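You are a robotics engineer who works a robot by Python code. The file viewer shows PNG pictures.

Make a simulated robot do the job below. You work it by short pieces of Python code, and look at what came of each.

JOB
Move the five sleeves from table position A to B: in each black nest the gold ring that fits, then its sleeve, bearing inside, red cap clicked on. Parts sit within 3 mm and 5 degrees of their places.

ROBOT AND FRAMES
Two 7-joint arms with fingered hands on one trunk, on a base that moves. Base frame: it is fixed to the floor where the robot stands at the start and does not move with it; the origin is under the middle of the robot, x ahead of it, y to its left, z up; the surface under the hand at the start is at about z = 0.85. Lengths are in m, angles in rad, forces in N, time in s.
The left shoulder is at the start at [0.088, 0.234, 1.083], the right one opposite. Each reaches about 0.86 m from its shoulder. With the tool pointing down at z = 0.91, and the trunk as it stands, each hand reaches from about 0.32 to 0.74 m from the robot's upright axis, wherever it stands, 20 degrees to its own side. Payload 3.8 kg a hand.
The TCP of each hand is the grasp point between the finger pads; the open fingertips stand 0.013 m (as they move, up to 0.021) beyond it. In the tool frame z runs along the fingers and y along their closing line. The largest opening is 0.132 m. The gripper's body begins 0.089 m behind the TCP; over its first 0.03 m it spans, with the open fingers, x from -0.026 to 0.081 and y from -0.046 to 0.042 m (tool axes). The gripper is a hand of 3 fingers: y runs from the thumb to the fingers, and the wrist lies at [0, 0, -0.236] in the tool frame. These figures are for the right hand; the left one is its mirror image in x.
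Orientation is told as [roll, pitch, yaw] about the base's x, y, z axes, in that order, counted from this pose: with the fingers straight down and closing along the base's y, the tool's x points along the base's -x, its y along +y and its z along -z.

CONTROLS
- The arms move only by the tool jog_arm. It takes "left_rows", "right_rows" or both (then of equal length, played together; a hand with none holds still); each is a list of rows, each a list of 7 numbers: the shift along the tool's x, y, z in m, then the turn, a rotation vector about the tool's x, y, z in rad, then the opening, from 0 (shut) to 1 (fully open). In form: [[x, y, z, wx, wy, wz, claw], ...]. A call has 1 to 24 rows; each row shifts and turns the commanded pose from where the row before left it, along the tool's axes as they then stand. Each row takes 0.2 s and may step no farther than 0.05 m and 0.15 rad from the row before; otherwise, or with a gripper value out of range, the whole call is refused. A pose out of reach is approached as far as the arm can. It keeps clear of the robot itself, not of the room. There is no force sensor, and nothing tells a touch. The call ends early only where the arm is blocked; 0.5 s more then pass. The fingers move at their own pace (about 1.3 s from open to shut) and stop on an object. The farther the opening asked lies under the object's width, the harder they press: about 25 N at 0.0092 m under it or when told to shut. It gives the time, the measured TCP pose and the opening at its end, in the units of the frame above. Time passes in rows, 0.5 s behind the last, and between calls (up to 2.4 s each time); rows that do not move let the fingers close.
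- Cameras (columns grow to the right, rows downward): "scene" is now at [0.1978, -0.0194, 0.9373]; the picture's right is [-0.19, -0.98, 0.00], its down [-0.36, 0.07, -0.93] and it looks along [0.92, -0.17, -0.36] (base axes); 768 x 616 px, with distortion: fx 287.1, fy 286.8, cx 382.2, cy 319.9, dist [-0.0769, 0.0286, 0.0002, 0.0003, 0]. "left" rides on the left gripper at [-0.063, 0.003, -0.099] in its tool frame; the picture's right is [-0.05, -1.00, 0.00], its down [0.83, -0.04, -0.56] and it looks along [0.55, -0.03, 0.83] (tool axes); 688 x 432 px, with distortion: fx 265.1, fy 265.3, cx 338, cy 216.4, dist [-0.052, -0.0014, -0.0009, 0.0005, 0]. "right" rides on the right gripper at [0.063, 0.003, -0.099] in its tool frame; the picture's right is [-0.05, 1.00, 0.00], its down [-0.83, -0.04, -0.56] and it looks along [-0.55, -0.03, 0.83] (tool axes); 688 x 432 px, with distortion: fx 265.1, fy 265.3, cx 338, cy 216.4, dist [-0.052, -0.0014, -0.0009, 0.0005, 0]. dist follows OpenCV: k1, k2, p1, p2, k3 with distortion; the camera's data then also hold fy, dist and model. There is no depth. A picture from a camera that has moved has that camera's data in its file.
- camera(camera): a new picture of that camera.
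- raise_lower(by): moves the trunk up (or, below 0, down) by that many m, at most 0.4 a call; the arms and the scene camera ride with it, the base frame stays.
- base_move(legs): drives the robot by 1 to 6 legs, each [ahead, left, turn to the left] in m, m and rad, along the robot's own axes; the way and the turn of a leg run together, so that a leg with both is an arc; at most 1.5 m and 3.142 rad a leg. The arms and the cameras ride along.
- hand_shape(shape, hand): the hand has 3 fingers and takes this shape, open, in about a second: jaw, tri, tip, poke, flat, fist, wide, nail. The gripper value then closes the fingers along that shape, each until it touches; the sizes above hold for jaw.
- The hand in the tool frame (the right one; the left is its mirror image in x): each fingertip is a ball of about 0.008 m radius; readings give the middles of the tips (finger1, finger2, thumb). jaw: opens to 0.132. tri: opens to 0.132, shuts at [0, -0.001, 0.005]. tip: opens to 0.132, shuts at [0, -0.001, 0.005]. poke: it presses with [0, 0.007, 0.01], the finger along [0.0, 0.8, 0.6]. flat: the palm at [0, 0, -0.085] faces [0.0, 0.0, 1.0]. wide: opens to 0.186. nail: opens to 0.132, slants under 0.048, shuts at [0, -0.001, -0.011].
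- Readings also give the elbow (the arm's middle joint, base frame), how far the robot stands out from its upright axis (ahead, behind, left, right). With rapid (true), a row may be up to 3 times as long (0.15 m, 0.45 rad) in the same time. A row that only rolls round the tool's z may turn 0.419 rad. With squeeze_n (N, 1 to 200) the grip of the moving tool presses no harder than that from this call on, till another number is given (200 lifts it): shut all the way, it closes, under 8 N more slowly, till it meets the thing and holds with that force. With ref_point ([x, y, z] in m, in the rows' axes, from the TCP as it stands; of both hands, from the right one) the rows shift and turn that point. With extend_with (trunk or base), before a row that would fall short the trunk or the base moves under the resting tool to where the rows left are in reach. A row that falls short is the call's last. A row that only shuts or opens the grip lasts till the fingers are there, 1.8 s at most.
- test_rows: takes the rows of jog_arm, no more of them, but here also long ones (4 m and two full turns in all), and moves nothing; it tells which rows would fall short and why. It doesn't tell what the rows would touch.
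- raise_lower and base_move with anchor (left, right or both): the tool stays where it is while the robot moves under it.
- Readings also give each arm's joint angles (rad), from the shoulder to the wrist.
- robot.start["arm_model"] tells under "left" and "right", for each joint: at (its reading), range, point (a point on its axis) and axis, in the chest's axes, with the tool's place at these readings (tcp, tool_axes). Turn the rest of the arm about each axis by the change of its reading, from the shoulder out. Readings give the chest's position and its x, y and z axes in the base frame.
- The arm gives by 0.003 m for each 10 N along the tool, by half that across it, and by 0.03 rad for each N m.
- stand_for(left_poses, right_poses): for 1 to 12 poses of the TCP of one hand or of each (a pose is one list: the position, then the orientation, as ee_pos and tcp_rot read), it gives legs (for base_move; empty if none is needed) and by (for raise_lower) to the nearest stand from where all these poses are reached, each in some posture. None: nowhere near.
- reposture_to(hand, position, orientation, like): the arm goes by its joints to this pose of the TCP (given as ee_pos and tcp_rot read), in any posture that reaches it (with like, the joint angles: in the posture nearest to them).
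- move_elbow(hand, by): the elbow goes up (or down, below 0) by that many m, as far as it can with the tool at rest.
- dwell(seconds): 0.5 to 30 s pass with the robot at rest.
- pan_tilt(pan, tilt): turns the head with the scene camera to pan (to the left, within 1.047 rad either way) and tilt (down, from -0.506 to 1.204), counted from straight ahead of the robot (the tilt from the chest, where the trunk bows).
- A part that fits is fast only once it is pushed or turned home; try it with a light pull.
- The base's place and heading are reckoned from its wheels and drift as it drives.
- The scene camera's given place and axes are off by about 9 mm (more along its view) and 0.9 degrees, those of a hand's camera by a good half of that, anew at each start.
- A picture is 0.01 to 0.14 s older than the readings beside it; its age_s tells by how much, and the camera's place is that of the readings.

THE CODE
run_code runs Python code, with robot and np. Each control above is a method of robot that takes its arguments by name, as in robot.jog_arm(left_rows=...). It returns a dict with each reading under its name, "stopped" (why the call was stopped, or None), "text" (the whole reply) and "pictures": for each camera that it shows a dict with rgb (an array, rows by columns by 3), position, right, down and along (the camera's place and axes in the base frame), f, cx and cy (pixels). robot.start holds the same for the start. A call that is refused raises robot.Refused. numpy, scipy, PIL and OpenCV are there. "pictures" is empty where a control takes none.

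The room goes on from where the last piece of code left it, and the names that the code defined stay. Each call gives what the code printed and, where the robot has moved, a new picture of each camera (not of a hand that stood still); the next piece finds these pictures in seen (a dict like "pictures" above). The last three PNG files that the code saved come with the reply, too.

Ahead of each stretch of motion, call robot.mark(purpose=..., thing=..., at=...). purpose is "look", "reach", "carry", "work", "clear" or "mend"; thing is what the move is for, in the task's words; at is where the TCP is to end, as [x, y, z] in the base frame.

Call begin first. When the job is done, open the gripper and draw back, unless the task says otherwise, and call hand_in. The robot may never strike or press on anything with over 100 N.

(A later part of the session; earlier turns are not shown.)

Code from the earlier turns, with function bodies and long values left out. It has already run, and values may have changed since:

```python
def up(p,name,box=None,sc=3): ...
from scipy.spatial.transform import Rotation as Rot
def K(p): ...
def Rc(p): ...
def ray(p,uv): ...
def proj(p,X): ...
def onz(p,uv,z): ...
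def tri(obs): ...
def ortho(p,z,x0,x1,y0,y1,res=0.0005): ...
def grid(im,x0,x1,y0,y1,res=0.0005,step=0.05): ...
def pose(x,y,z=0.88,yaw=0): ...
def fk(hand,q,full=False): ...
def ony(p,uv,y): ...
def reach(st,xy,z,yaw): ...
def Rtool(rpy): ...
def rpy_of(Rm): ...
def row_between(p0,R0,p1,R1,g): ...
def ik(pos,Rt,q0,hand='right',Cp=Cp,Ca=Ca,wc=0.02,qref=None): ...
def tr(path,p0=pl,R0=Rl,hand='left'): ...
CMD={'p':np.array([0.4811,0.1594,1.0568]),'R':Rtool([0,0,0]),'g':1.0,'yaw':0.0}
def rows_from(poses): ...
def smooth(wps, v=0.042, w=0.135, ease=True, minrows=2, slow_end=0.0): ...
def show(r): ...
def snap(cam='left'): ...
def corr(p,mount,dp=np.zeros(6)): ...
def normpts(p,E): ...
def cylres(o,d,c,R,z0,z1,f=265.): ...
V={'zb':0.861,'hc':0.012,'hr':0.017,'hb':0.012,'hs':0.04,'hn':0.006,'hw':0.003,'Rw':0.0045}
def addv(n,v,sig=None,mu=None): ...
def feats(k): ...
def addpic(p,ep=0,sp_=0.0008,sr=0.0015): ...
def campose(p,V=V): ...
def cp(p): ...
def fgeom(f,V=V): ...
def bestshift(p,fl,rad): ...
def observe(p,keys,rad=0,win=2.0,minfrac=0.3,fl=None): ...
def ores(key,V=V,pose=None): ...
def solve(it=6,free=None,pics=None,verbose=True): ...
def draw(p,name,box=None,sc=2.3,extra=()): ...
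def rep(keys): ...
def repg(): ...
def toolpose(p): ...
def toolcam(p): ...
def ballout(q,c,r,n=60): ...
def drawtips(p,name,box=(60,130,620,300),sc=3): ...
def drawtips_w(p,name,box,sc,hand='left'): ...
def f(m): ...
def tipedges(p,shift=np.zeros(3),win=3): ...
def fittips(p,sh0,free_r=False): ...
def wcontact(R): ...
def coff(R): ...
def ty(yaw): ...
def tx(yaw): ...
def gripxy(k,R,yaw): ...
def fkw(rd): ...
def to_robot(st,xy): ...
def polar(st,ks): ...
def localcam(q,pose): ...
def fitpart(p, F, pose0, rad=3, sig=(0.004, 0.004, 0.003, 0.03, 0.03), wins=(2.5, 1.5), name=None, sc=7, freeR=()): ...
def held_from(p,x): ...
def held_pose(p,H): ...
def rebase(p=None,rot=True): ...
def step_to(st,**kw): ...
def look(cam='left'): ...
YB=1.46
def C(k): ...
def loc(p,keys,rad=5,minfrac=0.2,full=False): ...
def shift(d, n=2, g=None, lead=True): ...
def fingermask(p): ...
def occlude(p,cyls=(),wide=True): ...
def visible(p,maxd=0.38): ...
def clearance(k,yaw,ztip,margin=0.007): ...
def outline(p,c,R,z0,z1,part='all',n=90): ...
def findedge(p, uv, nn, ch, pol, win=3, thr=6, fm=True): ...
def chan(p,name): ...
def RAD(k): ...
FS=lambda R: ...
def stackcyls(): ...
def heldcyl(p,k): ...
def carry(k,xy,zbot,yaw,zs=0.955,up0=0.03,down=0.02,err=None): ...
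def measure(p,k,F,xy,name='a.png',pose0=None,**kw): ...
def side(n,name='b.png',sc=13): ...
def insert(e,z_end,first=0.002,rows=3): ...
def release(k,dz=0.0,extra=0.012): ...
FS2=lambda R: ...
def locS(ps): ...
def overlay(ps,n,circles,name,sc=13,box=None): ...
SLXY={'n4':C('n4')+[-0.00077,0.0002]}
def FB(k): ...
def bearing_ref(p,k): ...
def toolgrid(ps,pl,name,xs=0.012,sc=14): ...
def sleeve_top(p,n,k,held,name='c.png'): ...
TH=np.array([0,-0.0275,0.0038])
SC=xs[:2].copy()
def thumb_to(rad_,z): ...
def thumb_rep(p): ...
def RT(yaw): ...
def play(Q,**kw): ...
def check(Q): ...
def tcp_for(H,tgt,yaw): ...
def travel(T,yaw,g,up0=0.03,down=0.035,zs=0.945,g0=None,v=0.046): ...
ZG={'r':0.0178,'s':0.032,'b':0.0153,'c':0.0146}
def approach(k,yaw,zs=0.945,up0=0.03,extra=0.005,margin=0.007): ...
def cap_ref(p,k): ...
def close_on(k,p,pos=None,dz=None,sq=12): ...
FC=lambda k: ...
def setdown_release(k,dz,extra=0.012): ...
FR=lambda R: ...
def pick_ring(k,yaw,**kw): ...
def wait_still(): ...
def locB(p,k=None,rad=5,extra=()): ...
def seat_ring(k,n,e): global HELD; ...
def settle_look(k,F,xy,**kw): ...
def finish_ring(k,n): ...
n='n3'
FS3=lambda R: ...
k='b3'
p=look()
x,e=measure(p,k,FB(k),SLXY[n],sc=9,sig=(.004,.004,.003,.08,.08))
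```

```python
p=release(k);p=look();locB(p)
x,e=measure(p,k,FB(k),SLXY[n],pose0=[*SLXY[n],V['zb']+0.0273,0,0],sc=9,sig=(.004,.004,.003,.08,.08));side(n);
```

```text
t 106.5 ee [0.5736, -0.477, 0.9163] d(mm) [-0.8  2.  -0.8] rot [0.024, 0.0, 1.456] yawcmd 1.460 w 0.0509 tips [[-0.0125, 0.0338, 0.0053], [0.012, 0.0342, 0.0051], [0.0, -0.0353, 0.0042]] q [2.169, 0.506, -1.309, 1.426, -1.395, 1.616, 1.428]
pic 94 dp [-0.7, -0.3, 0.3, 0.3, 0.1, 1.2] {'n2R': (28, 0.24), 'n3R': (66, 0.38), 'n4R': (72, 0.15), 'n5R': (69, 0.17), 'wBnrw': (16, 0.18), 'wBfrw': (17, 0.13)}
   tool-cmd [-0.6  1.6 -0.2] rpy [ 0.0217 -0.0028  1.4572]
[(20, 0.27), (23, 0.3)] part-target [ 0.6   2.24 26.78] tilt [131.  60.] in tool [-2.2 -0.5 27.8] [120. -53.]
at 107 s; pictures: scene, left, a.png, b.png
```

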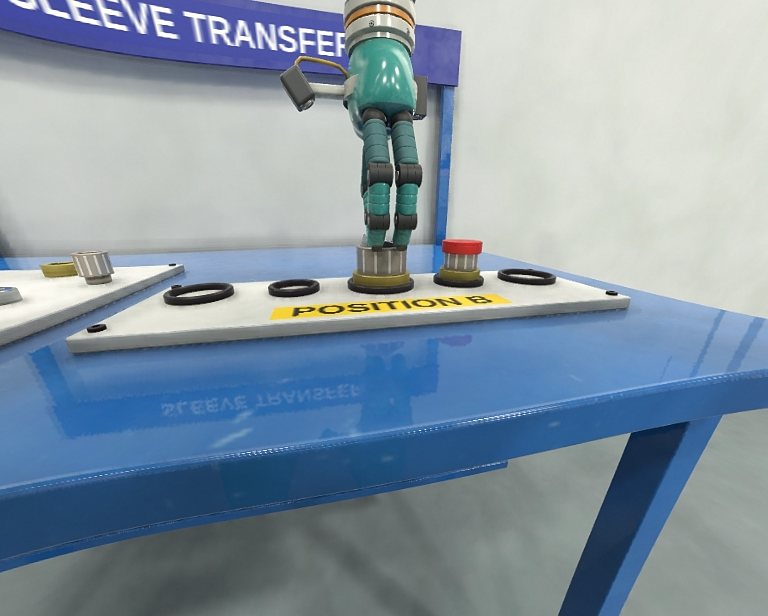

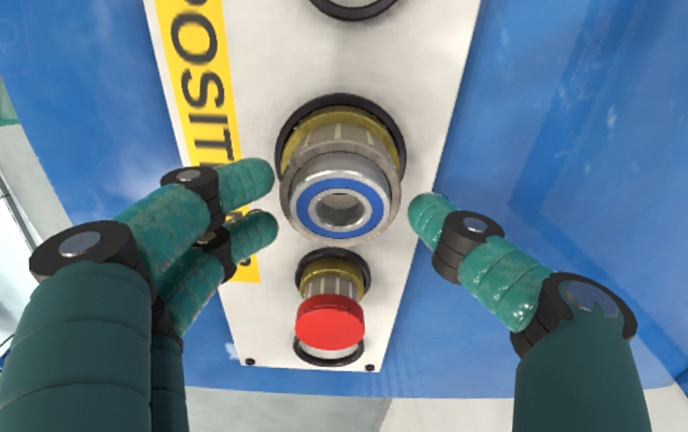

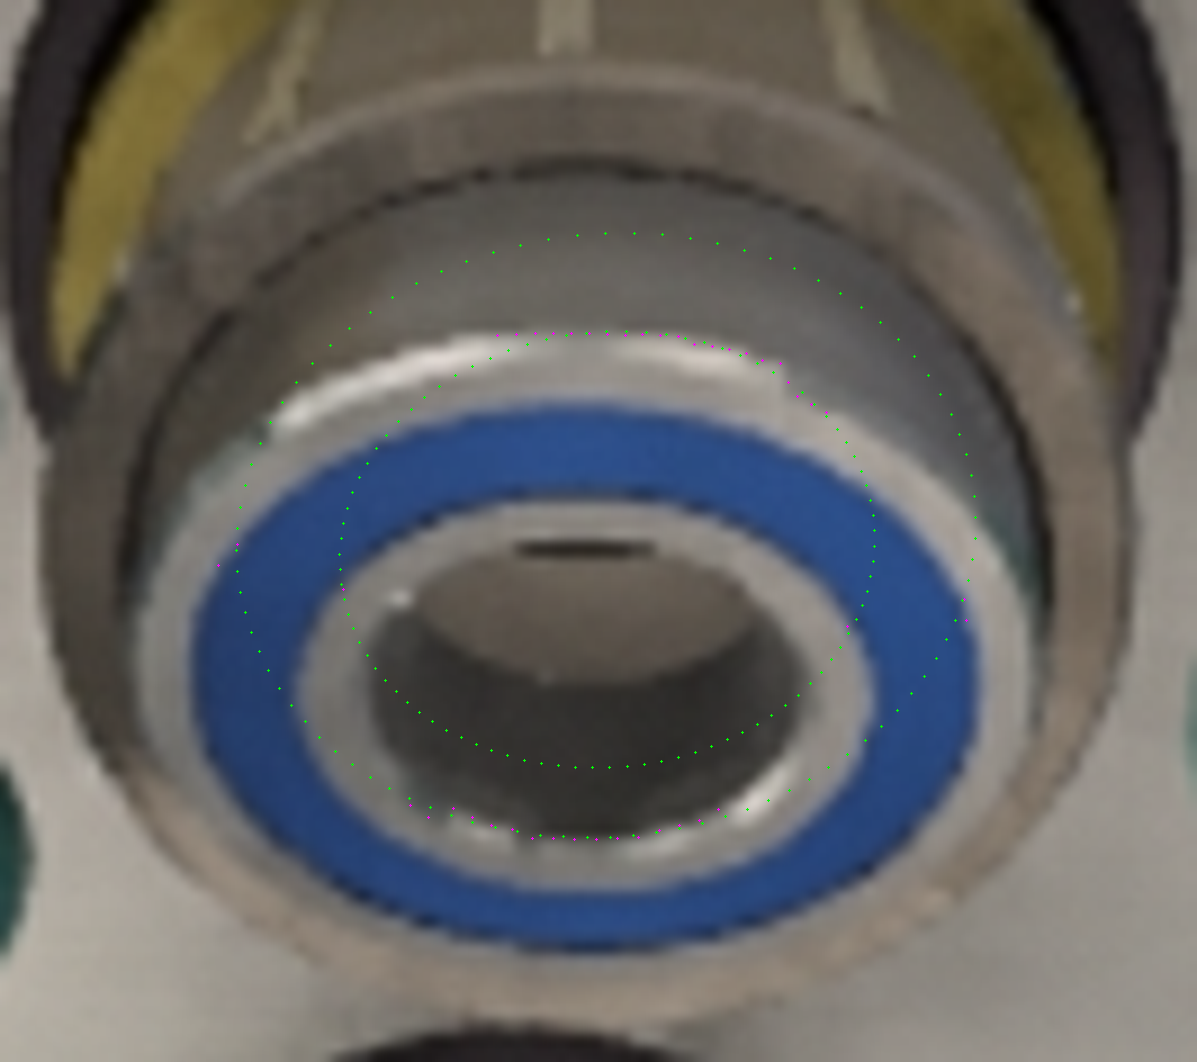

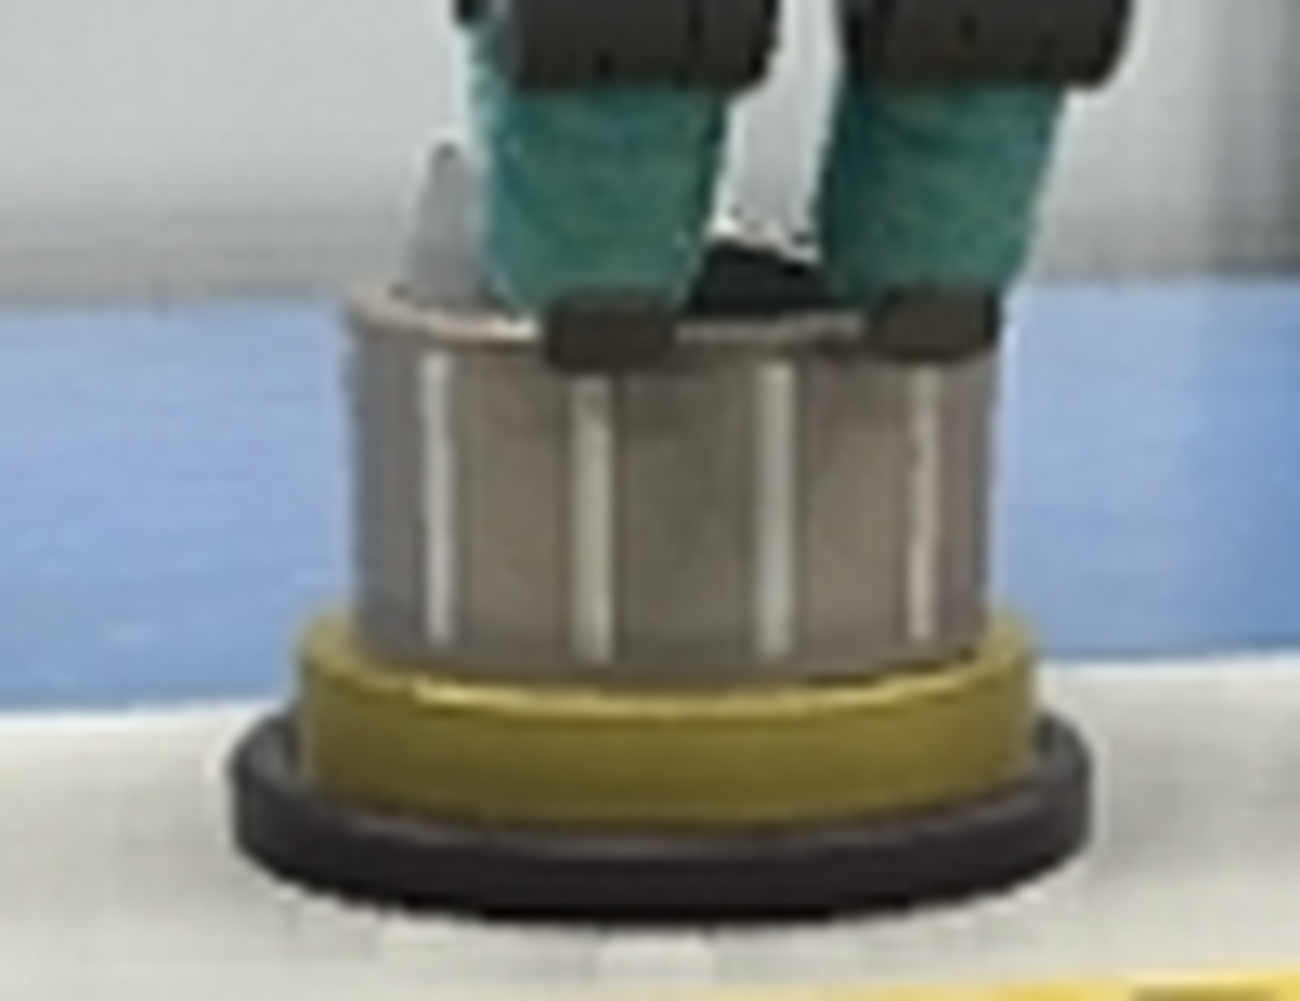

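```python
best=None
for tx_ in (0.25,0.35,0.45):
  for zz in (0.032,0.035):
    x_,info=fitpart(p,FB(k),[*(SLXY[n]+[0,0.002]),V['zb']+zz,tx_,0],sig=(.004,.004,.004,.2,.2),rad=10,wins=(4,3,2,1.5))
    sc_=sum(a for a,b in info);print(((x_[:3]-[*SLXY[n],V['zb']])*1e3).round(2),x_[3:].round(3),info)
    if best is None or sc_>best[0]: best=(sc_,x_)
xk,info=fitpart(p,FB(k),best[1],sig=(.004,.004,.004,.2,.2),rad=0,name='a.png',sc=9);print(((xk[:3]-[*SLXY[n],V['zb']])*1e3).round(2),xk[3:].round(3),info)
Rk=Rot.from_rotvec([xk[3],xk[4],0]).as_matrix();ax=Rk[:,2];U=-ax[:2]/np.linalg.norm(ax[:2]);print('high side',U,'tilt',np.degrees(np.arccos(ax[2])))
rad=np.r_[U,0];rv=rad-ax*(ax@rad);rv/=np.linalg.norm(rv)
for nm,pt in (('high bottom',xk[:3]+rv*0.02),('high top',xk[:3]+rv*0.02+ax*0.012),('low bottom',xk[:3]-rv*0.02),('low top',xk[:3]-rv*0.02+ax*0.012)):
    d=pt-[*SLXY[n],V['zb']];print(nm,round(d[:2]@U*1e3,2),round(d[2]*1e3,2))
R=RAD('s1')
xs,info=fitpart(p,[(R-0.0044,0.0348,0.0348,'dark',1,'near'),(R+0.0003,0.0345,0.0348,'lum',-1,'all')],[*SLXY[n],V['zb']+0.0062,0,0],sig=(.004,.004,.0001,.0005,.0005),rad=0,name='b.png',freeR=(1,));print(((xs[:3]-[*SLXY[n],V['zb']])*1e3).round(2),xs[5:],info)
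print(TH,SC)
```

```text
[ 0.42  1.66 36.94] [ 0.251 -0.023] [(100, 0.13), (100, 0.13)]
[ 0.42  1.66 36.94] [ 0.251 -0.023] [(100, 0.13), (100, 0.13)]
[ 0.42  1.66 36.94] [ 0.251 -0.023] [(100, 0.13), (100, 0.13)]
[ 0.42  1.66 36.94] [ 0.251 -0.023] [(100, 0.13), (100, 0.13)]
[ 0.25 -1.2  34.09] [ 0.443 -0.01 ] [(44, 0.27), (57, 0.44)]
[ 0.25 -1.12 34.2 ] [ 0.444 -0.012] [(45, 0.26), (57, 0.43)]
[ 0.42  1.66 36.94] [ 0.251 -0.023] [(100, 0.13), (100, 0.13)]
high side [0.0922 0.9957] tilt 14.444098153008284
high bottom 21.06 41.93
high top 18.07 53.55
low bottom -17.67 31.95
low top -20.67 43.57
[0.36 1.81 9.31] [0.0248] [(32, 0.1), (45, 0.18)]
[ 0.     -0.0275  0.0038] [ 0.5629 -0.5627]
at 107 s; pictures: a.png, b.png
```

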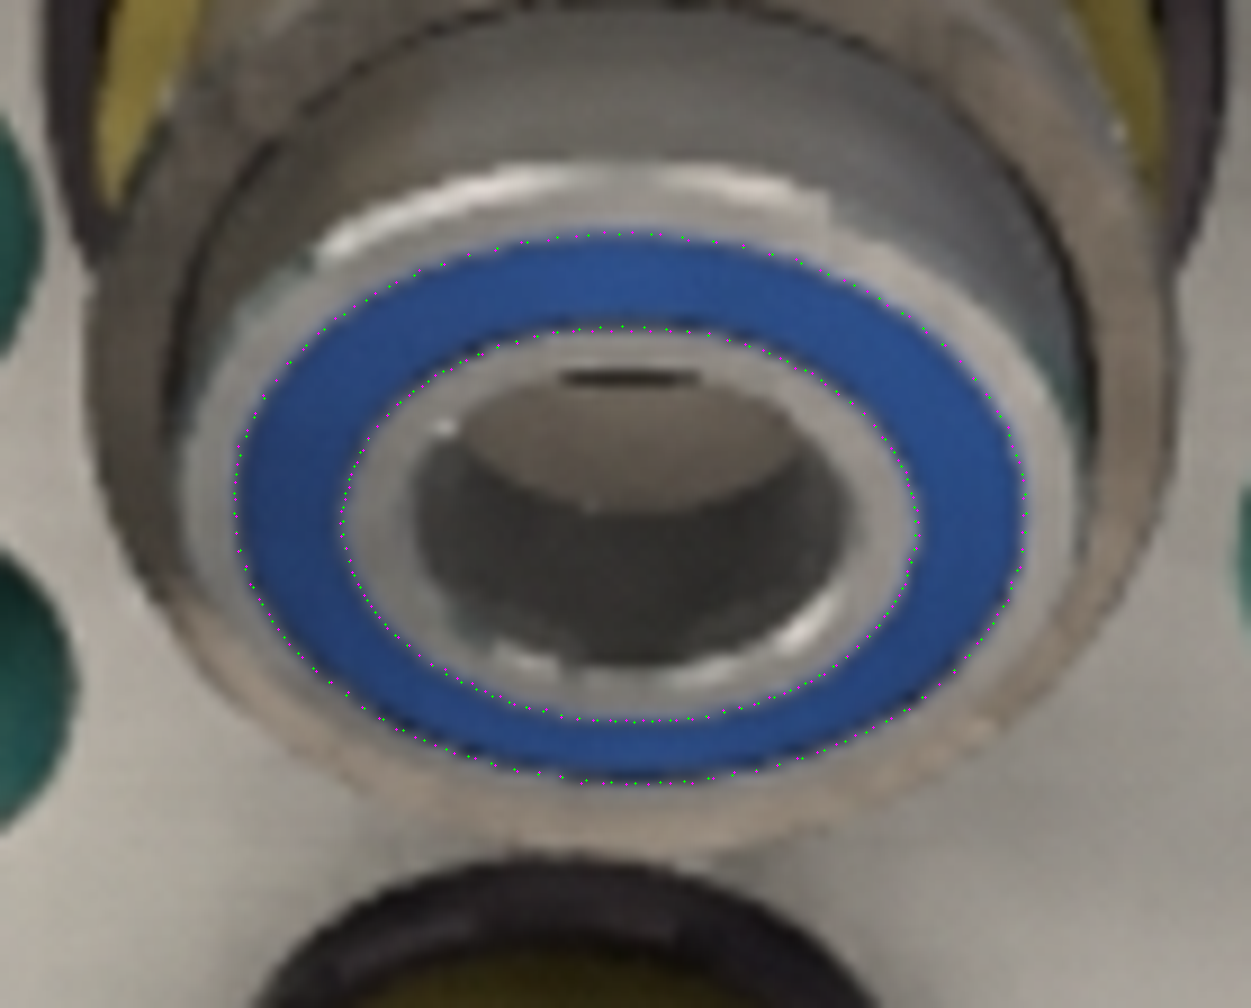

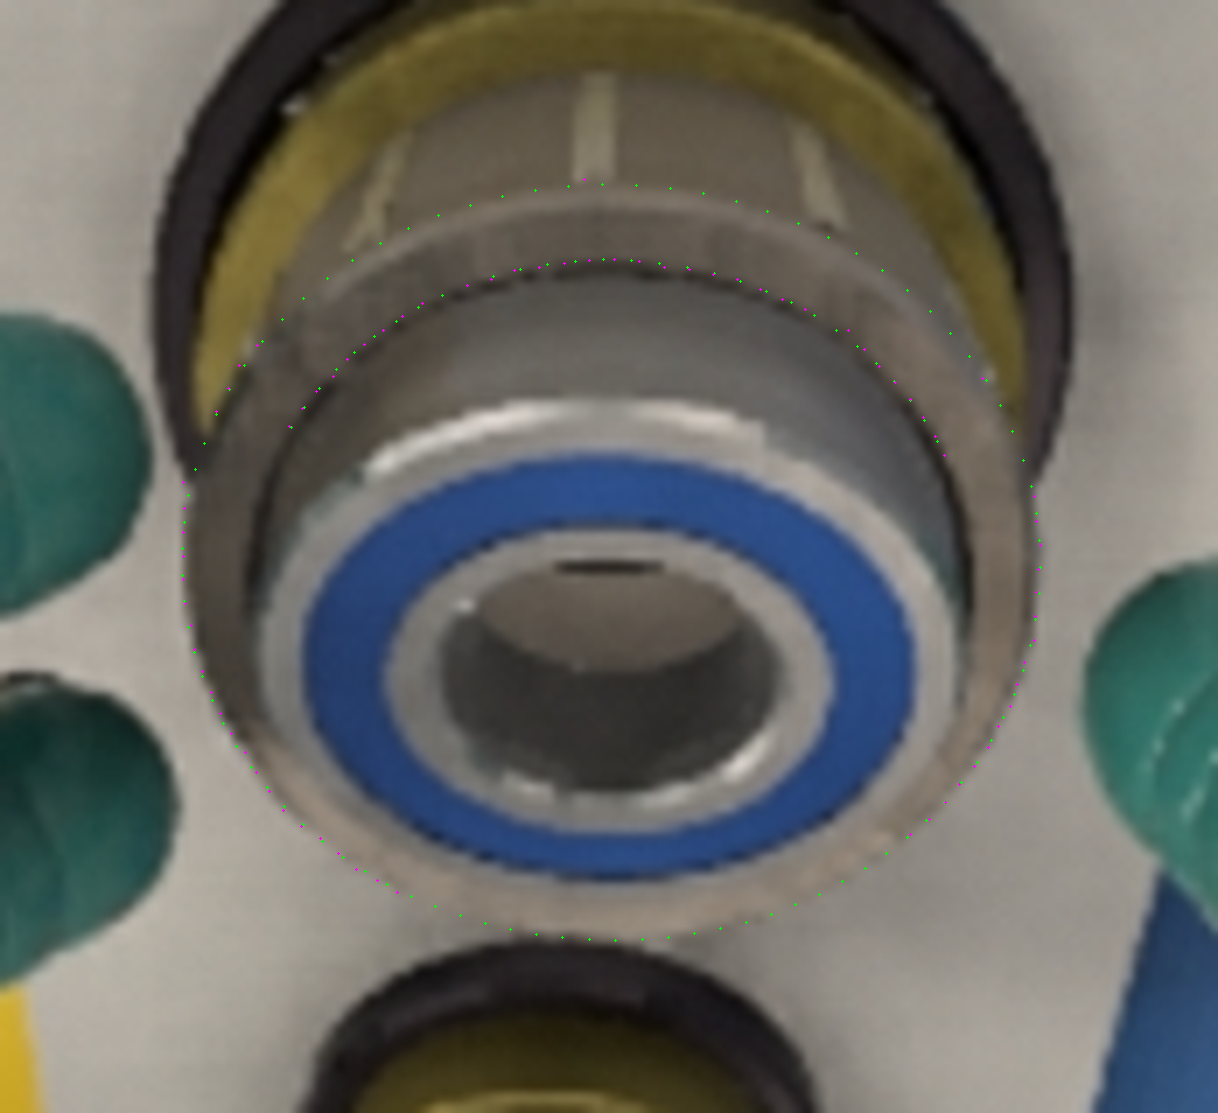

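```python
SC=SLXY[n]+[0.0002,0.0003];TH=np.array([0,-0.035,0.0]);off=toolpose(p)[0]-CMD['p']
def th_at(rad_,z): return np.array([*(SC+U*rad_+[0.002,0]),V['zb']+z])-RT(YB)@TH*[1,1,0]-off
P0=CMD['p'].copy();g=CMD['g'];A=th_at(0.0145,0.073);B=th_at(0.0168,0.0605)
Q=[[*(P0+[0,0,0.010]),YB,g],[*(P0+[0,0,0.019]+(A-P0)*[0.1,0.1,0]),YB,g],[*(P0+[0,0,0.022]+(A-P0)*[0.6,0.6,0]),YB,g],[*(A+[0,0,0.001]),YB,g],[*(A-[0,0,0.003]),YB,g]]
A2=A-[0,0,0.003]
for a in (0.33,0.66,1.0): Q.append([*(A2+(B-A2)*a),YB,g])
print(np.round(Q,4))
robot.mark(purpose='mend',thing='bearing',at=[round(float(v),3) for v in B])
r=play(np.array(Q));p=look();side(n);
```

```text
[[ 0.5744 -0.479   0.9271  1.46    0.3939]
 [ 0.5712 -0.4771  0.9361  1.46    0.3939]
 [ 0.5553 -0.4678  0.9391  1.46    0.3939]
 [ 0.5427 -0.4603  0.9365  1.46    0.3939]
 [ 0.5427 -0.4603  0.9325  1.46    0.3939]
 [ 0.5427 -0.4596  0.9294  1.46    0.3939]
 [ 0.5428 -0.4588  0.9262  1.46    0.3939]
 [ 0.5429 -0.458   0.923   1.46    0.3939]]
t 108.4 ee [0.5423, -0.4568, 0.924] d(mm) [-0.6  1.2  1. ] rot [0.024, 0.0, 1.456] yawcmd 1.460 w 0.0513 tips [[-0.0125, 0.0338, 0.0053], [0.012, 0.0342, 0.0051], [0.0, -0.0353, 0.0042]] q [2.168, 0.581, -1.286, 1.613, -1.372, 1.618, 1.545]
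at 108 s; pictures: scene, left, b.png
```

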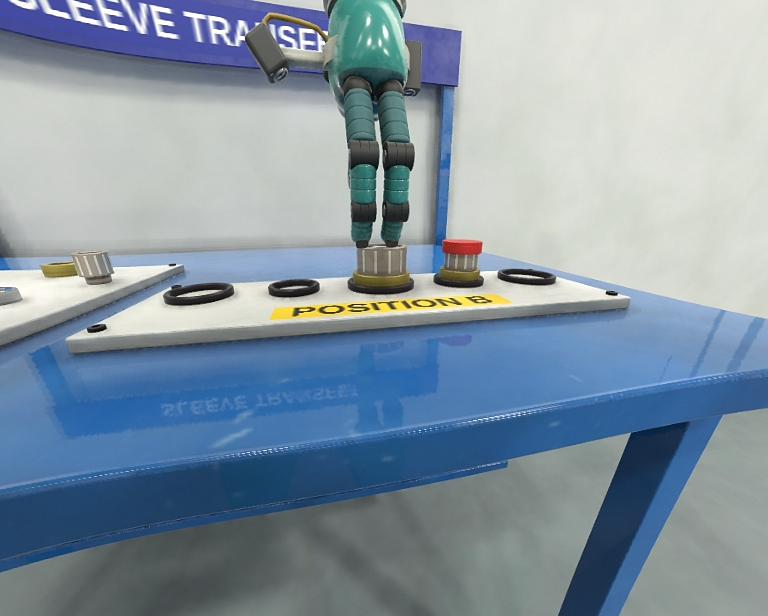

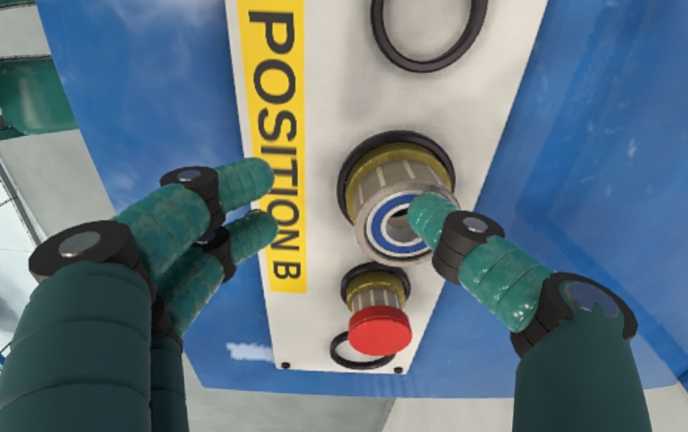

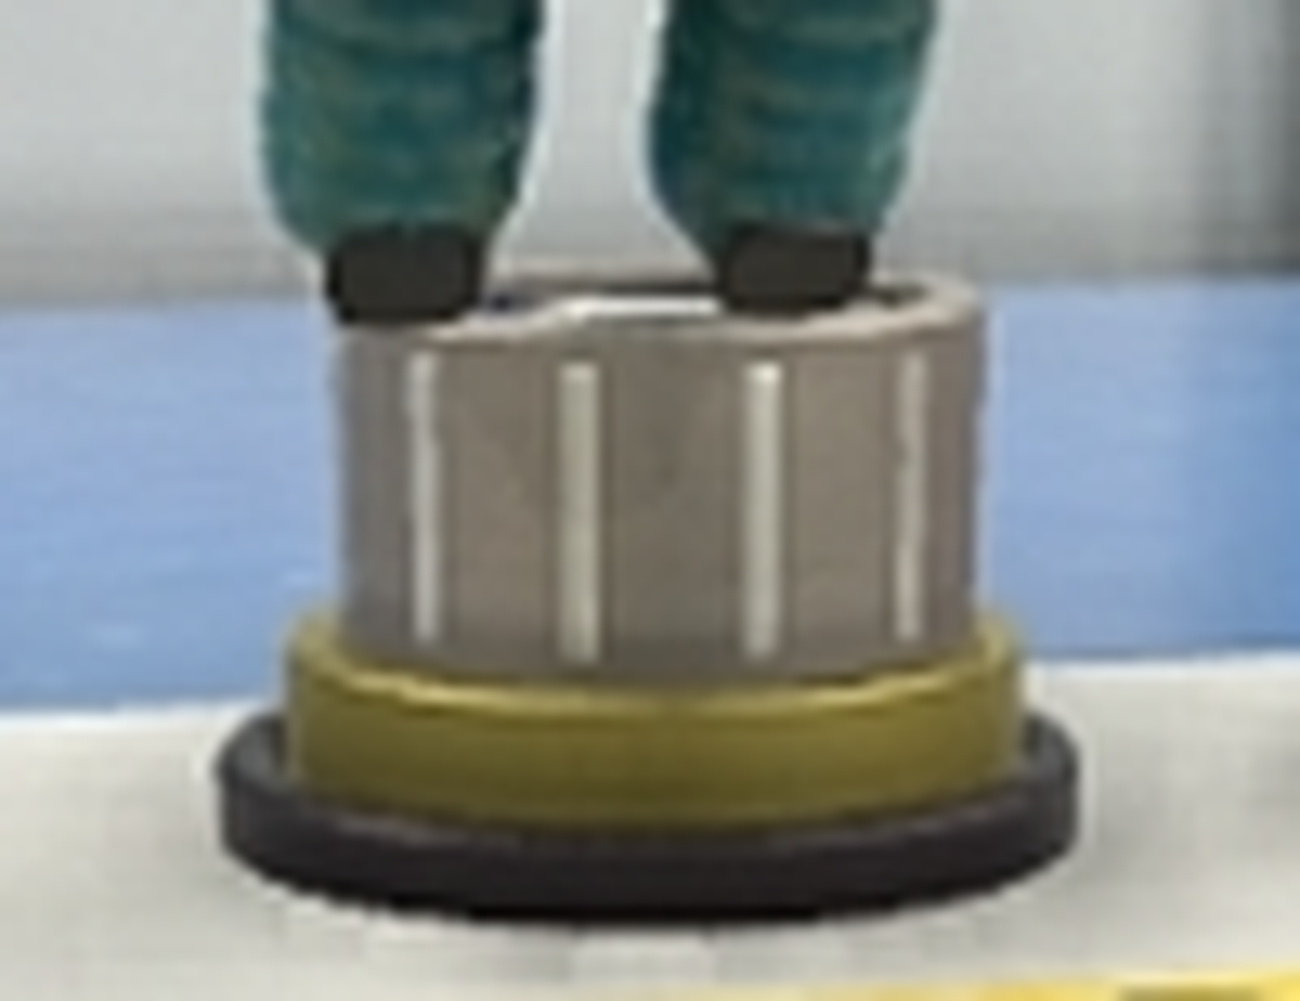

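```python
locB(p)
x,e=measure(p,k,FB(k),SLXY[n],pose0=[*SLXY[n],V['zb']+0.0273,0,0],sc=9,sig=(.004,.004,.003,.08,.08),rad=5)
xs,info=fitpart(p,FS3(RAD('s1')),[*SLXY[n],V['zb']+0.0062,0,0],sig=(.004,.004,.0001,.0005,.0005),rad=0,name='b.png');print(((xs[:3]-[*SLXY[n],V['zb']])*1e3).round(2),xs[5:],info)
print([(y,clearance('c2',y,ZG['c']-0.0044)) for y in (1.1,1.3,1.46,1.6,1.8,2.0)])
```

```text
pic 96 dp [0.3, -0.3, 0.7, -0.9, 0.5, 1.1] {'n2R': (65, 0.41), 'n3R': (71, 0.48), 'n4R': (57, 0.16), 'n5R': (78, 0.14), 'wBnrw': (16, 0.21), 'wBfrw': (16, 0.16)}
   tool-cmd [-0.9  2.   1. ] rpy [ 0.0211 -0.0014  1.4583]
[(61, 0.08), (58, 0.11)] part-target [ 0.01  0.73 27.93] tilt [-1. -7.] in tool [ 16.9 -34.1  33. ] [-2. 29.]
[-0.28 -0.26  6.19] [] [(44, 0.41), (21, 0.32), (27, 0.54)]
[(1.1, (0.0301, 's3')), (1.3, (0.0427, 's3')), (1.46, (0.0527, 's3')), (1.6, (0.0464, 'c1')), (1.8, (0.0362, 'c1')), (2.0, (0.0287, 'c1'))]
at 108 s; pictures: a.png, b.png
```

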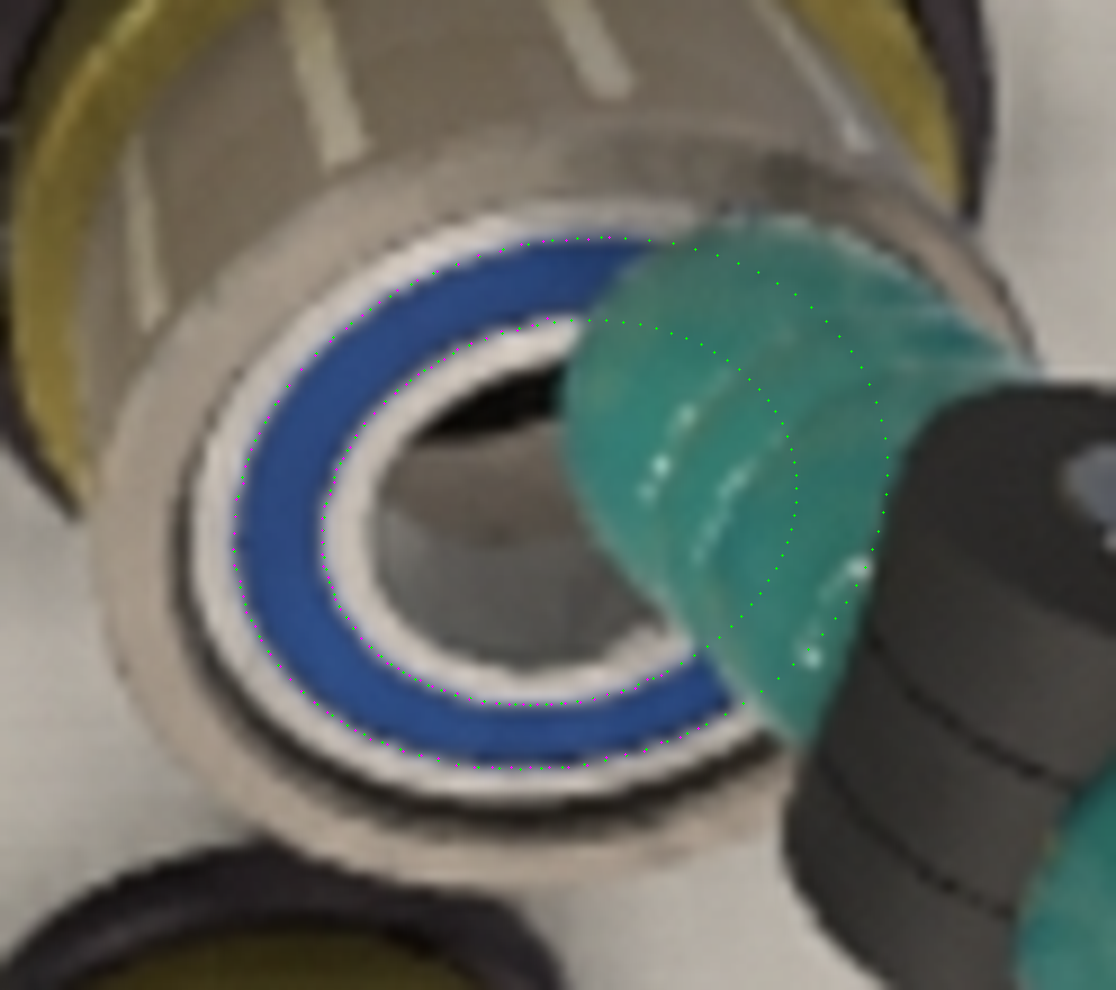

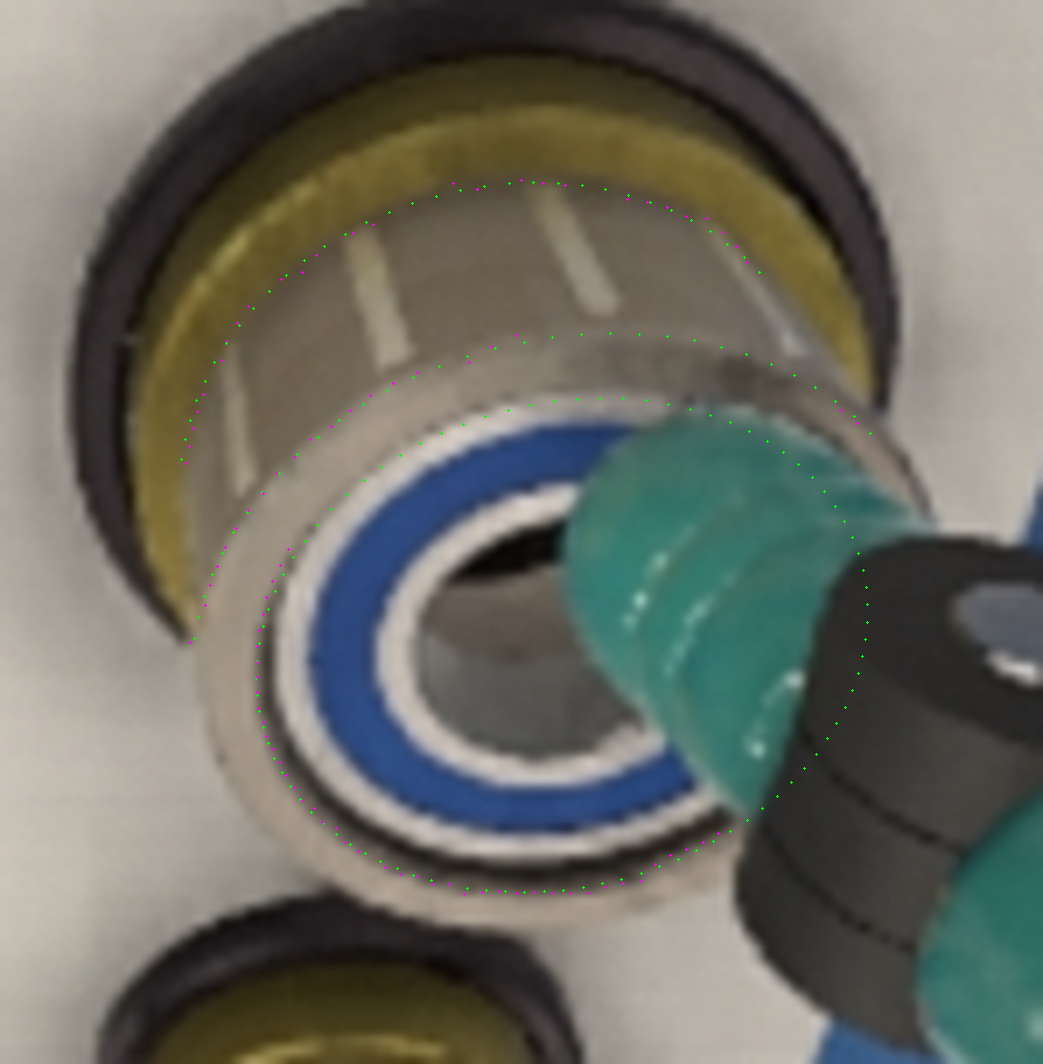

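```python
k='c2'
p=approach(k,1.46,up0=0.015,extra=0.001)
x=cap_ref(p,k);xb=x.copy();x_,info=fitpart(p,FC(k),x[:5],name='a.png',sc=6)
```

```text
clearance (0.0527, 's3')
19 rows None
t 112.4 ee [0.5703, 0.1415, 0.8768] d(mm) [ 0.4  1.1 -1.8] rot [0.024, 0.0, 1.456] yawcmd 1.460 w 0.0701 tips [[-0.0118, 0.0427, 0.0043], [0.0117, 0.0427, 0.0044], [0.0006, -0.0438, 0.0043]] q [1.648, 2.059, -1.391, 1.792, -1.269, 1.354, 0.14]
pic 98 dp [-0.4, -0.1, -0.9, -0.2, 0.1, 1.5] {'r2R': (29, 0.1), 'c2R': (128, 0.15), 's3R': (112, 0.23)}
   tool-cmd [-0.3  0.8 -1. ] rpy [ 0.021  -0.0003  1.4585]
part in tool [ 0.1  0.2 15.3] tool above board 15.3
cap [569.11 141.15 862.31   0.11   0.02  28.2   28.31] [(106, 0.15), (20, 0.23)]
at 112 s; pictures: scene, left, a.png
```

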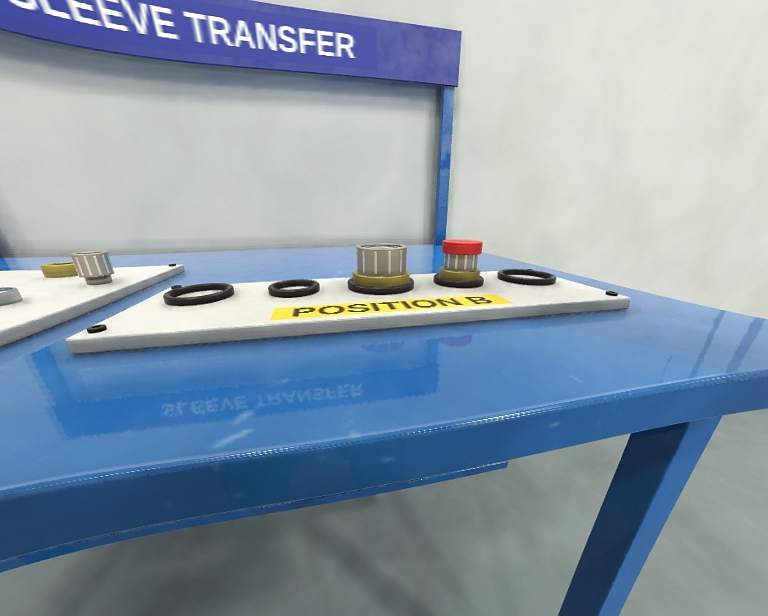

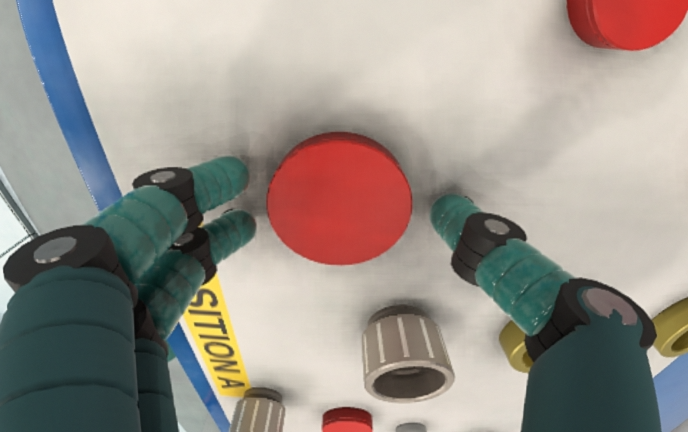

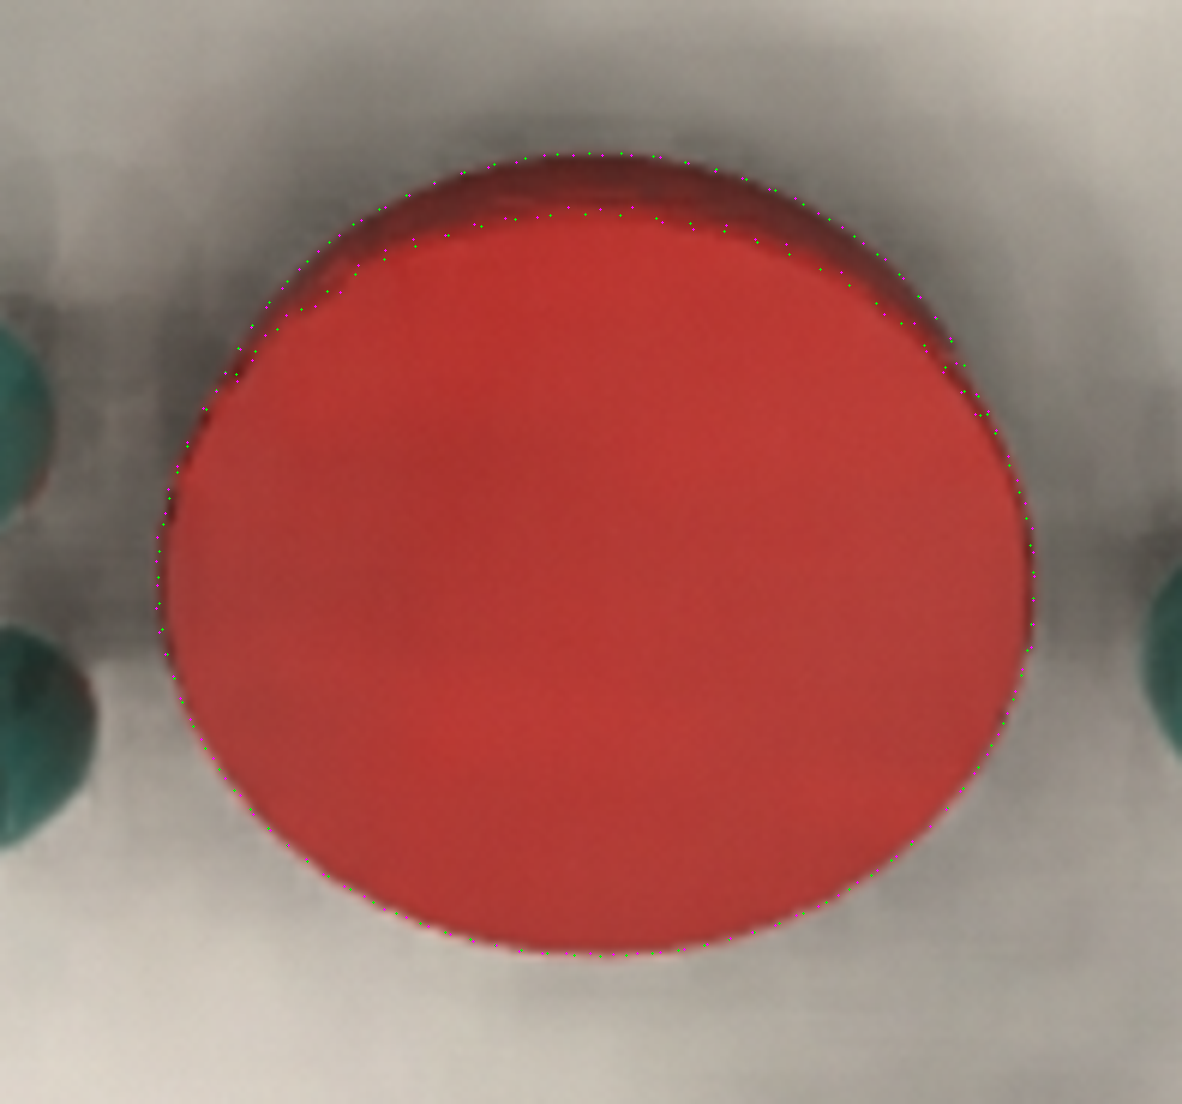

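```python
p=close_on(k,p,pos=xb[:2],dz=-0.0012,sq=12)
x,e=measure(p,k,FC(k),xb[:2],pose0=[*xb[:3],0,0],sc=6);HELD=held_from(p,x)
```

```text
correction [ 0.  -0.1 -1.2]
t 113.9 ee [0.5707, 0.1419, 0.8777] d(mm) [0.8 1.6 0.3] rot [0.02, 0.001, 1.457] yawcmd 1.460 w 0.0507 tips [[-0.0124, 0.0316, 0.0051], [0.012, 0.0332, 0.0051], [0.0001, -0.0354, 0.004]] q [1.646, 2.059, -1.393, 1.792, -1.269, 1.351, 0.14]
expected width 0.0506
pic 99 dp [0.3, 0.3, -0.7, 0.5, 0.8, 0.7] {'r2R': (48, 0.13), 's3R': (117, 0.27)}
   tool-cmd [-0.4  1.5 -0.7] rpy [ 0.0202 -0.0008  1.4581]
tool above board 14.4
[(80, 0.12), (28, 0.31)] part-target [1.41 0.59 0.53] tilt [12. -4.] in tool [-0.1 -1.3 13.8] [11. 23.]
at 114 s; pictures: scene, left, a.png
```

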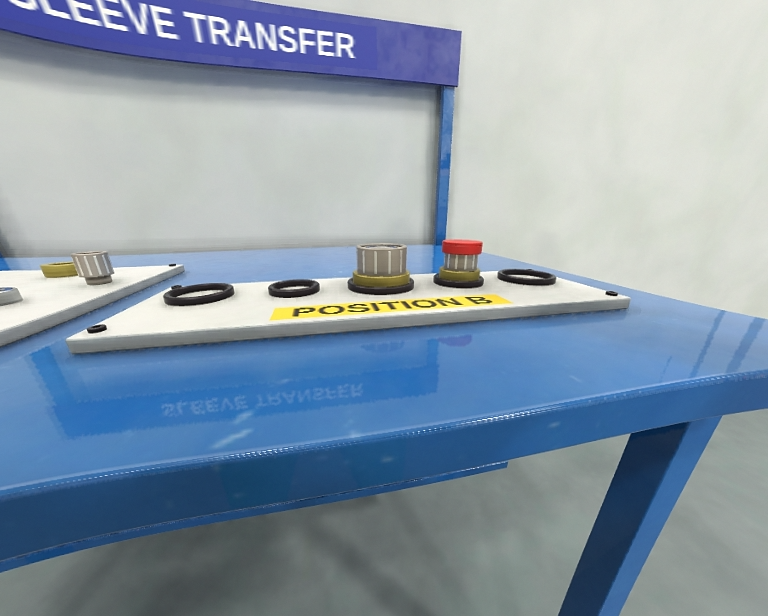

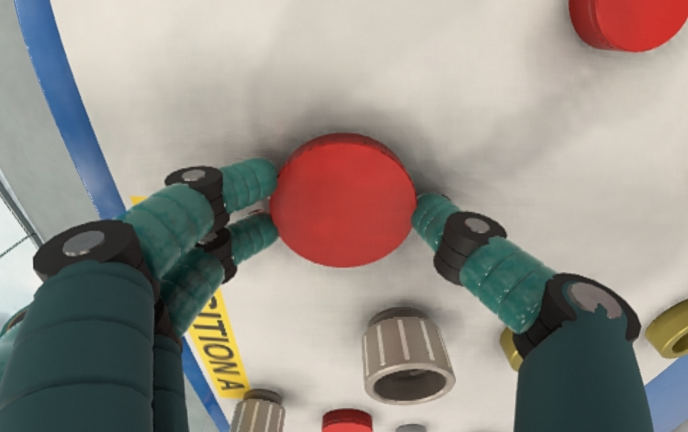

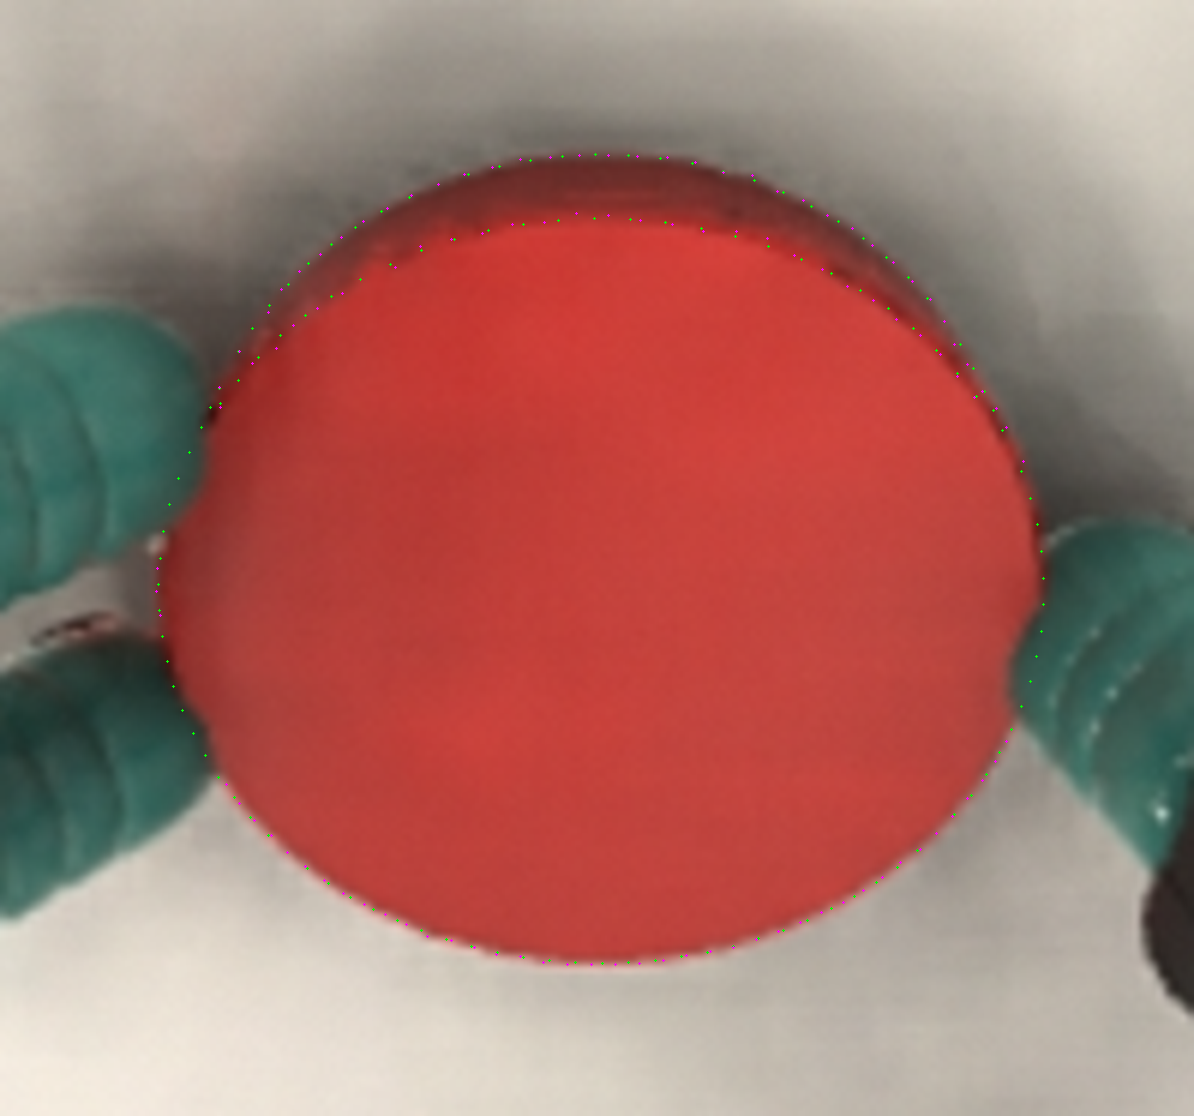

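```python
ERRB=np.array([-0.0006,0.0015,0.0])
p=carry(k,SLXY[n],0.0475,YB,zs=0.945,up0=0.035,down=0.018)
x,e=measure(p,k,FC(k),SLXY[n],sc=6);side(n);
```

```text
22 rows None
t 118.7 ee [0.5722, -0.475, 0.9225] d(mm) [-0.7  3.7 -1.1] rot [0.023, 0.001, 1.457] yawcmd 1.460 w 0.0496 tips [[-0.0121, 0.031, 0.0046], [0.0124, 0.0326, 0.0045], [0.0002, -0.0336, 0.0045]] q [2.171, 0.511, -1.285, 1.435, -1.396, 1.641, 1.436]
pic 100 dp [-0.4, 0.1, 1.5, 0.4, -0.6, -0.8] {'n2R': (34, 0.36), 'n3R': (58, 0.44), 'n4R': (25, 0.11), 'n5R': (70, 0.16), 'wBnrw': (16, 0.23), 'wBfrw': (16, 0.08)}
   tool-cmd [-1.2  3.  -0.2] rpy [ 0.0215 -0.0022  1.4581]
[(56, 0.15), (18, 0.2)] part-target [-0.88  1.44 47.36] tilt [14.  1.] in tool [ 0.1 -1.  13.8] [11. 18.]
at 119 s; pictures: scene, left, a.png, b.png
```

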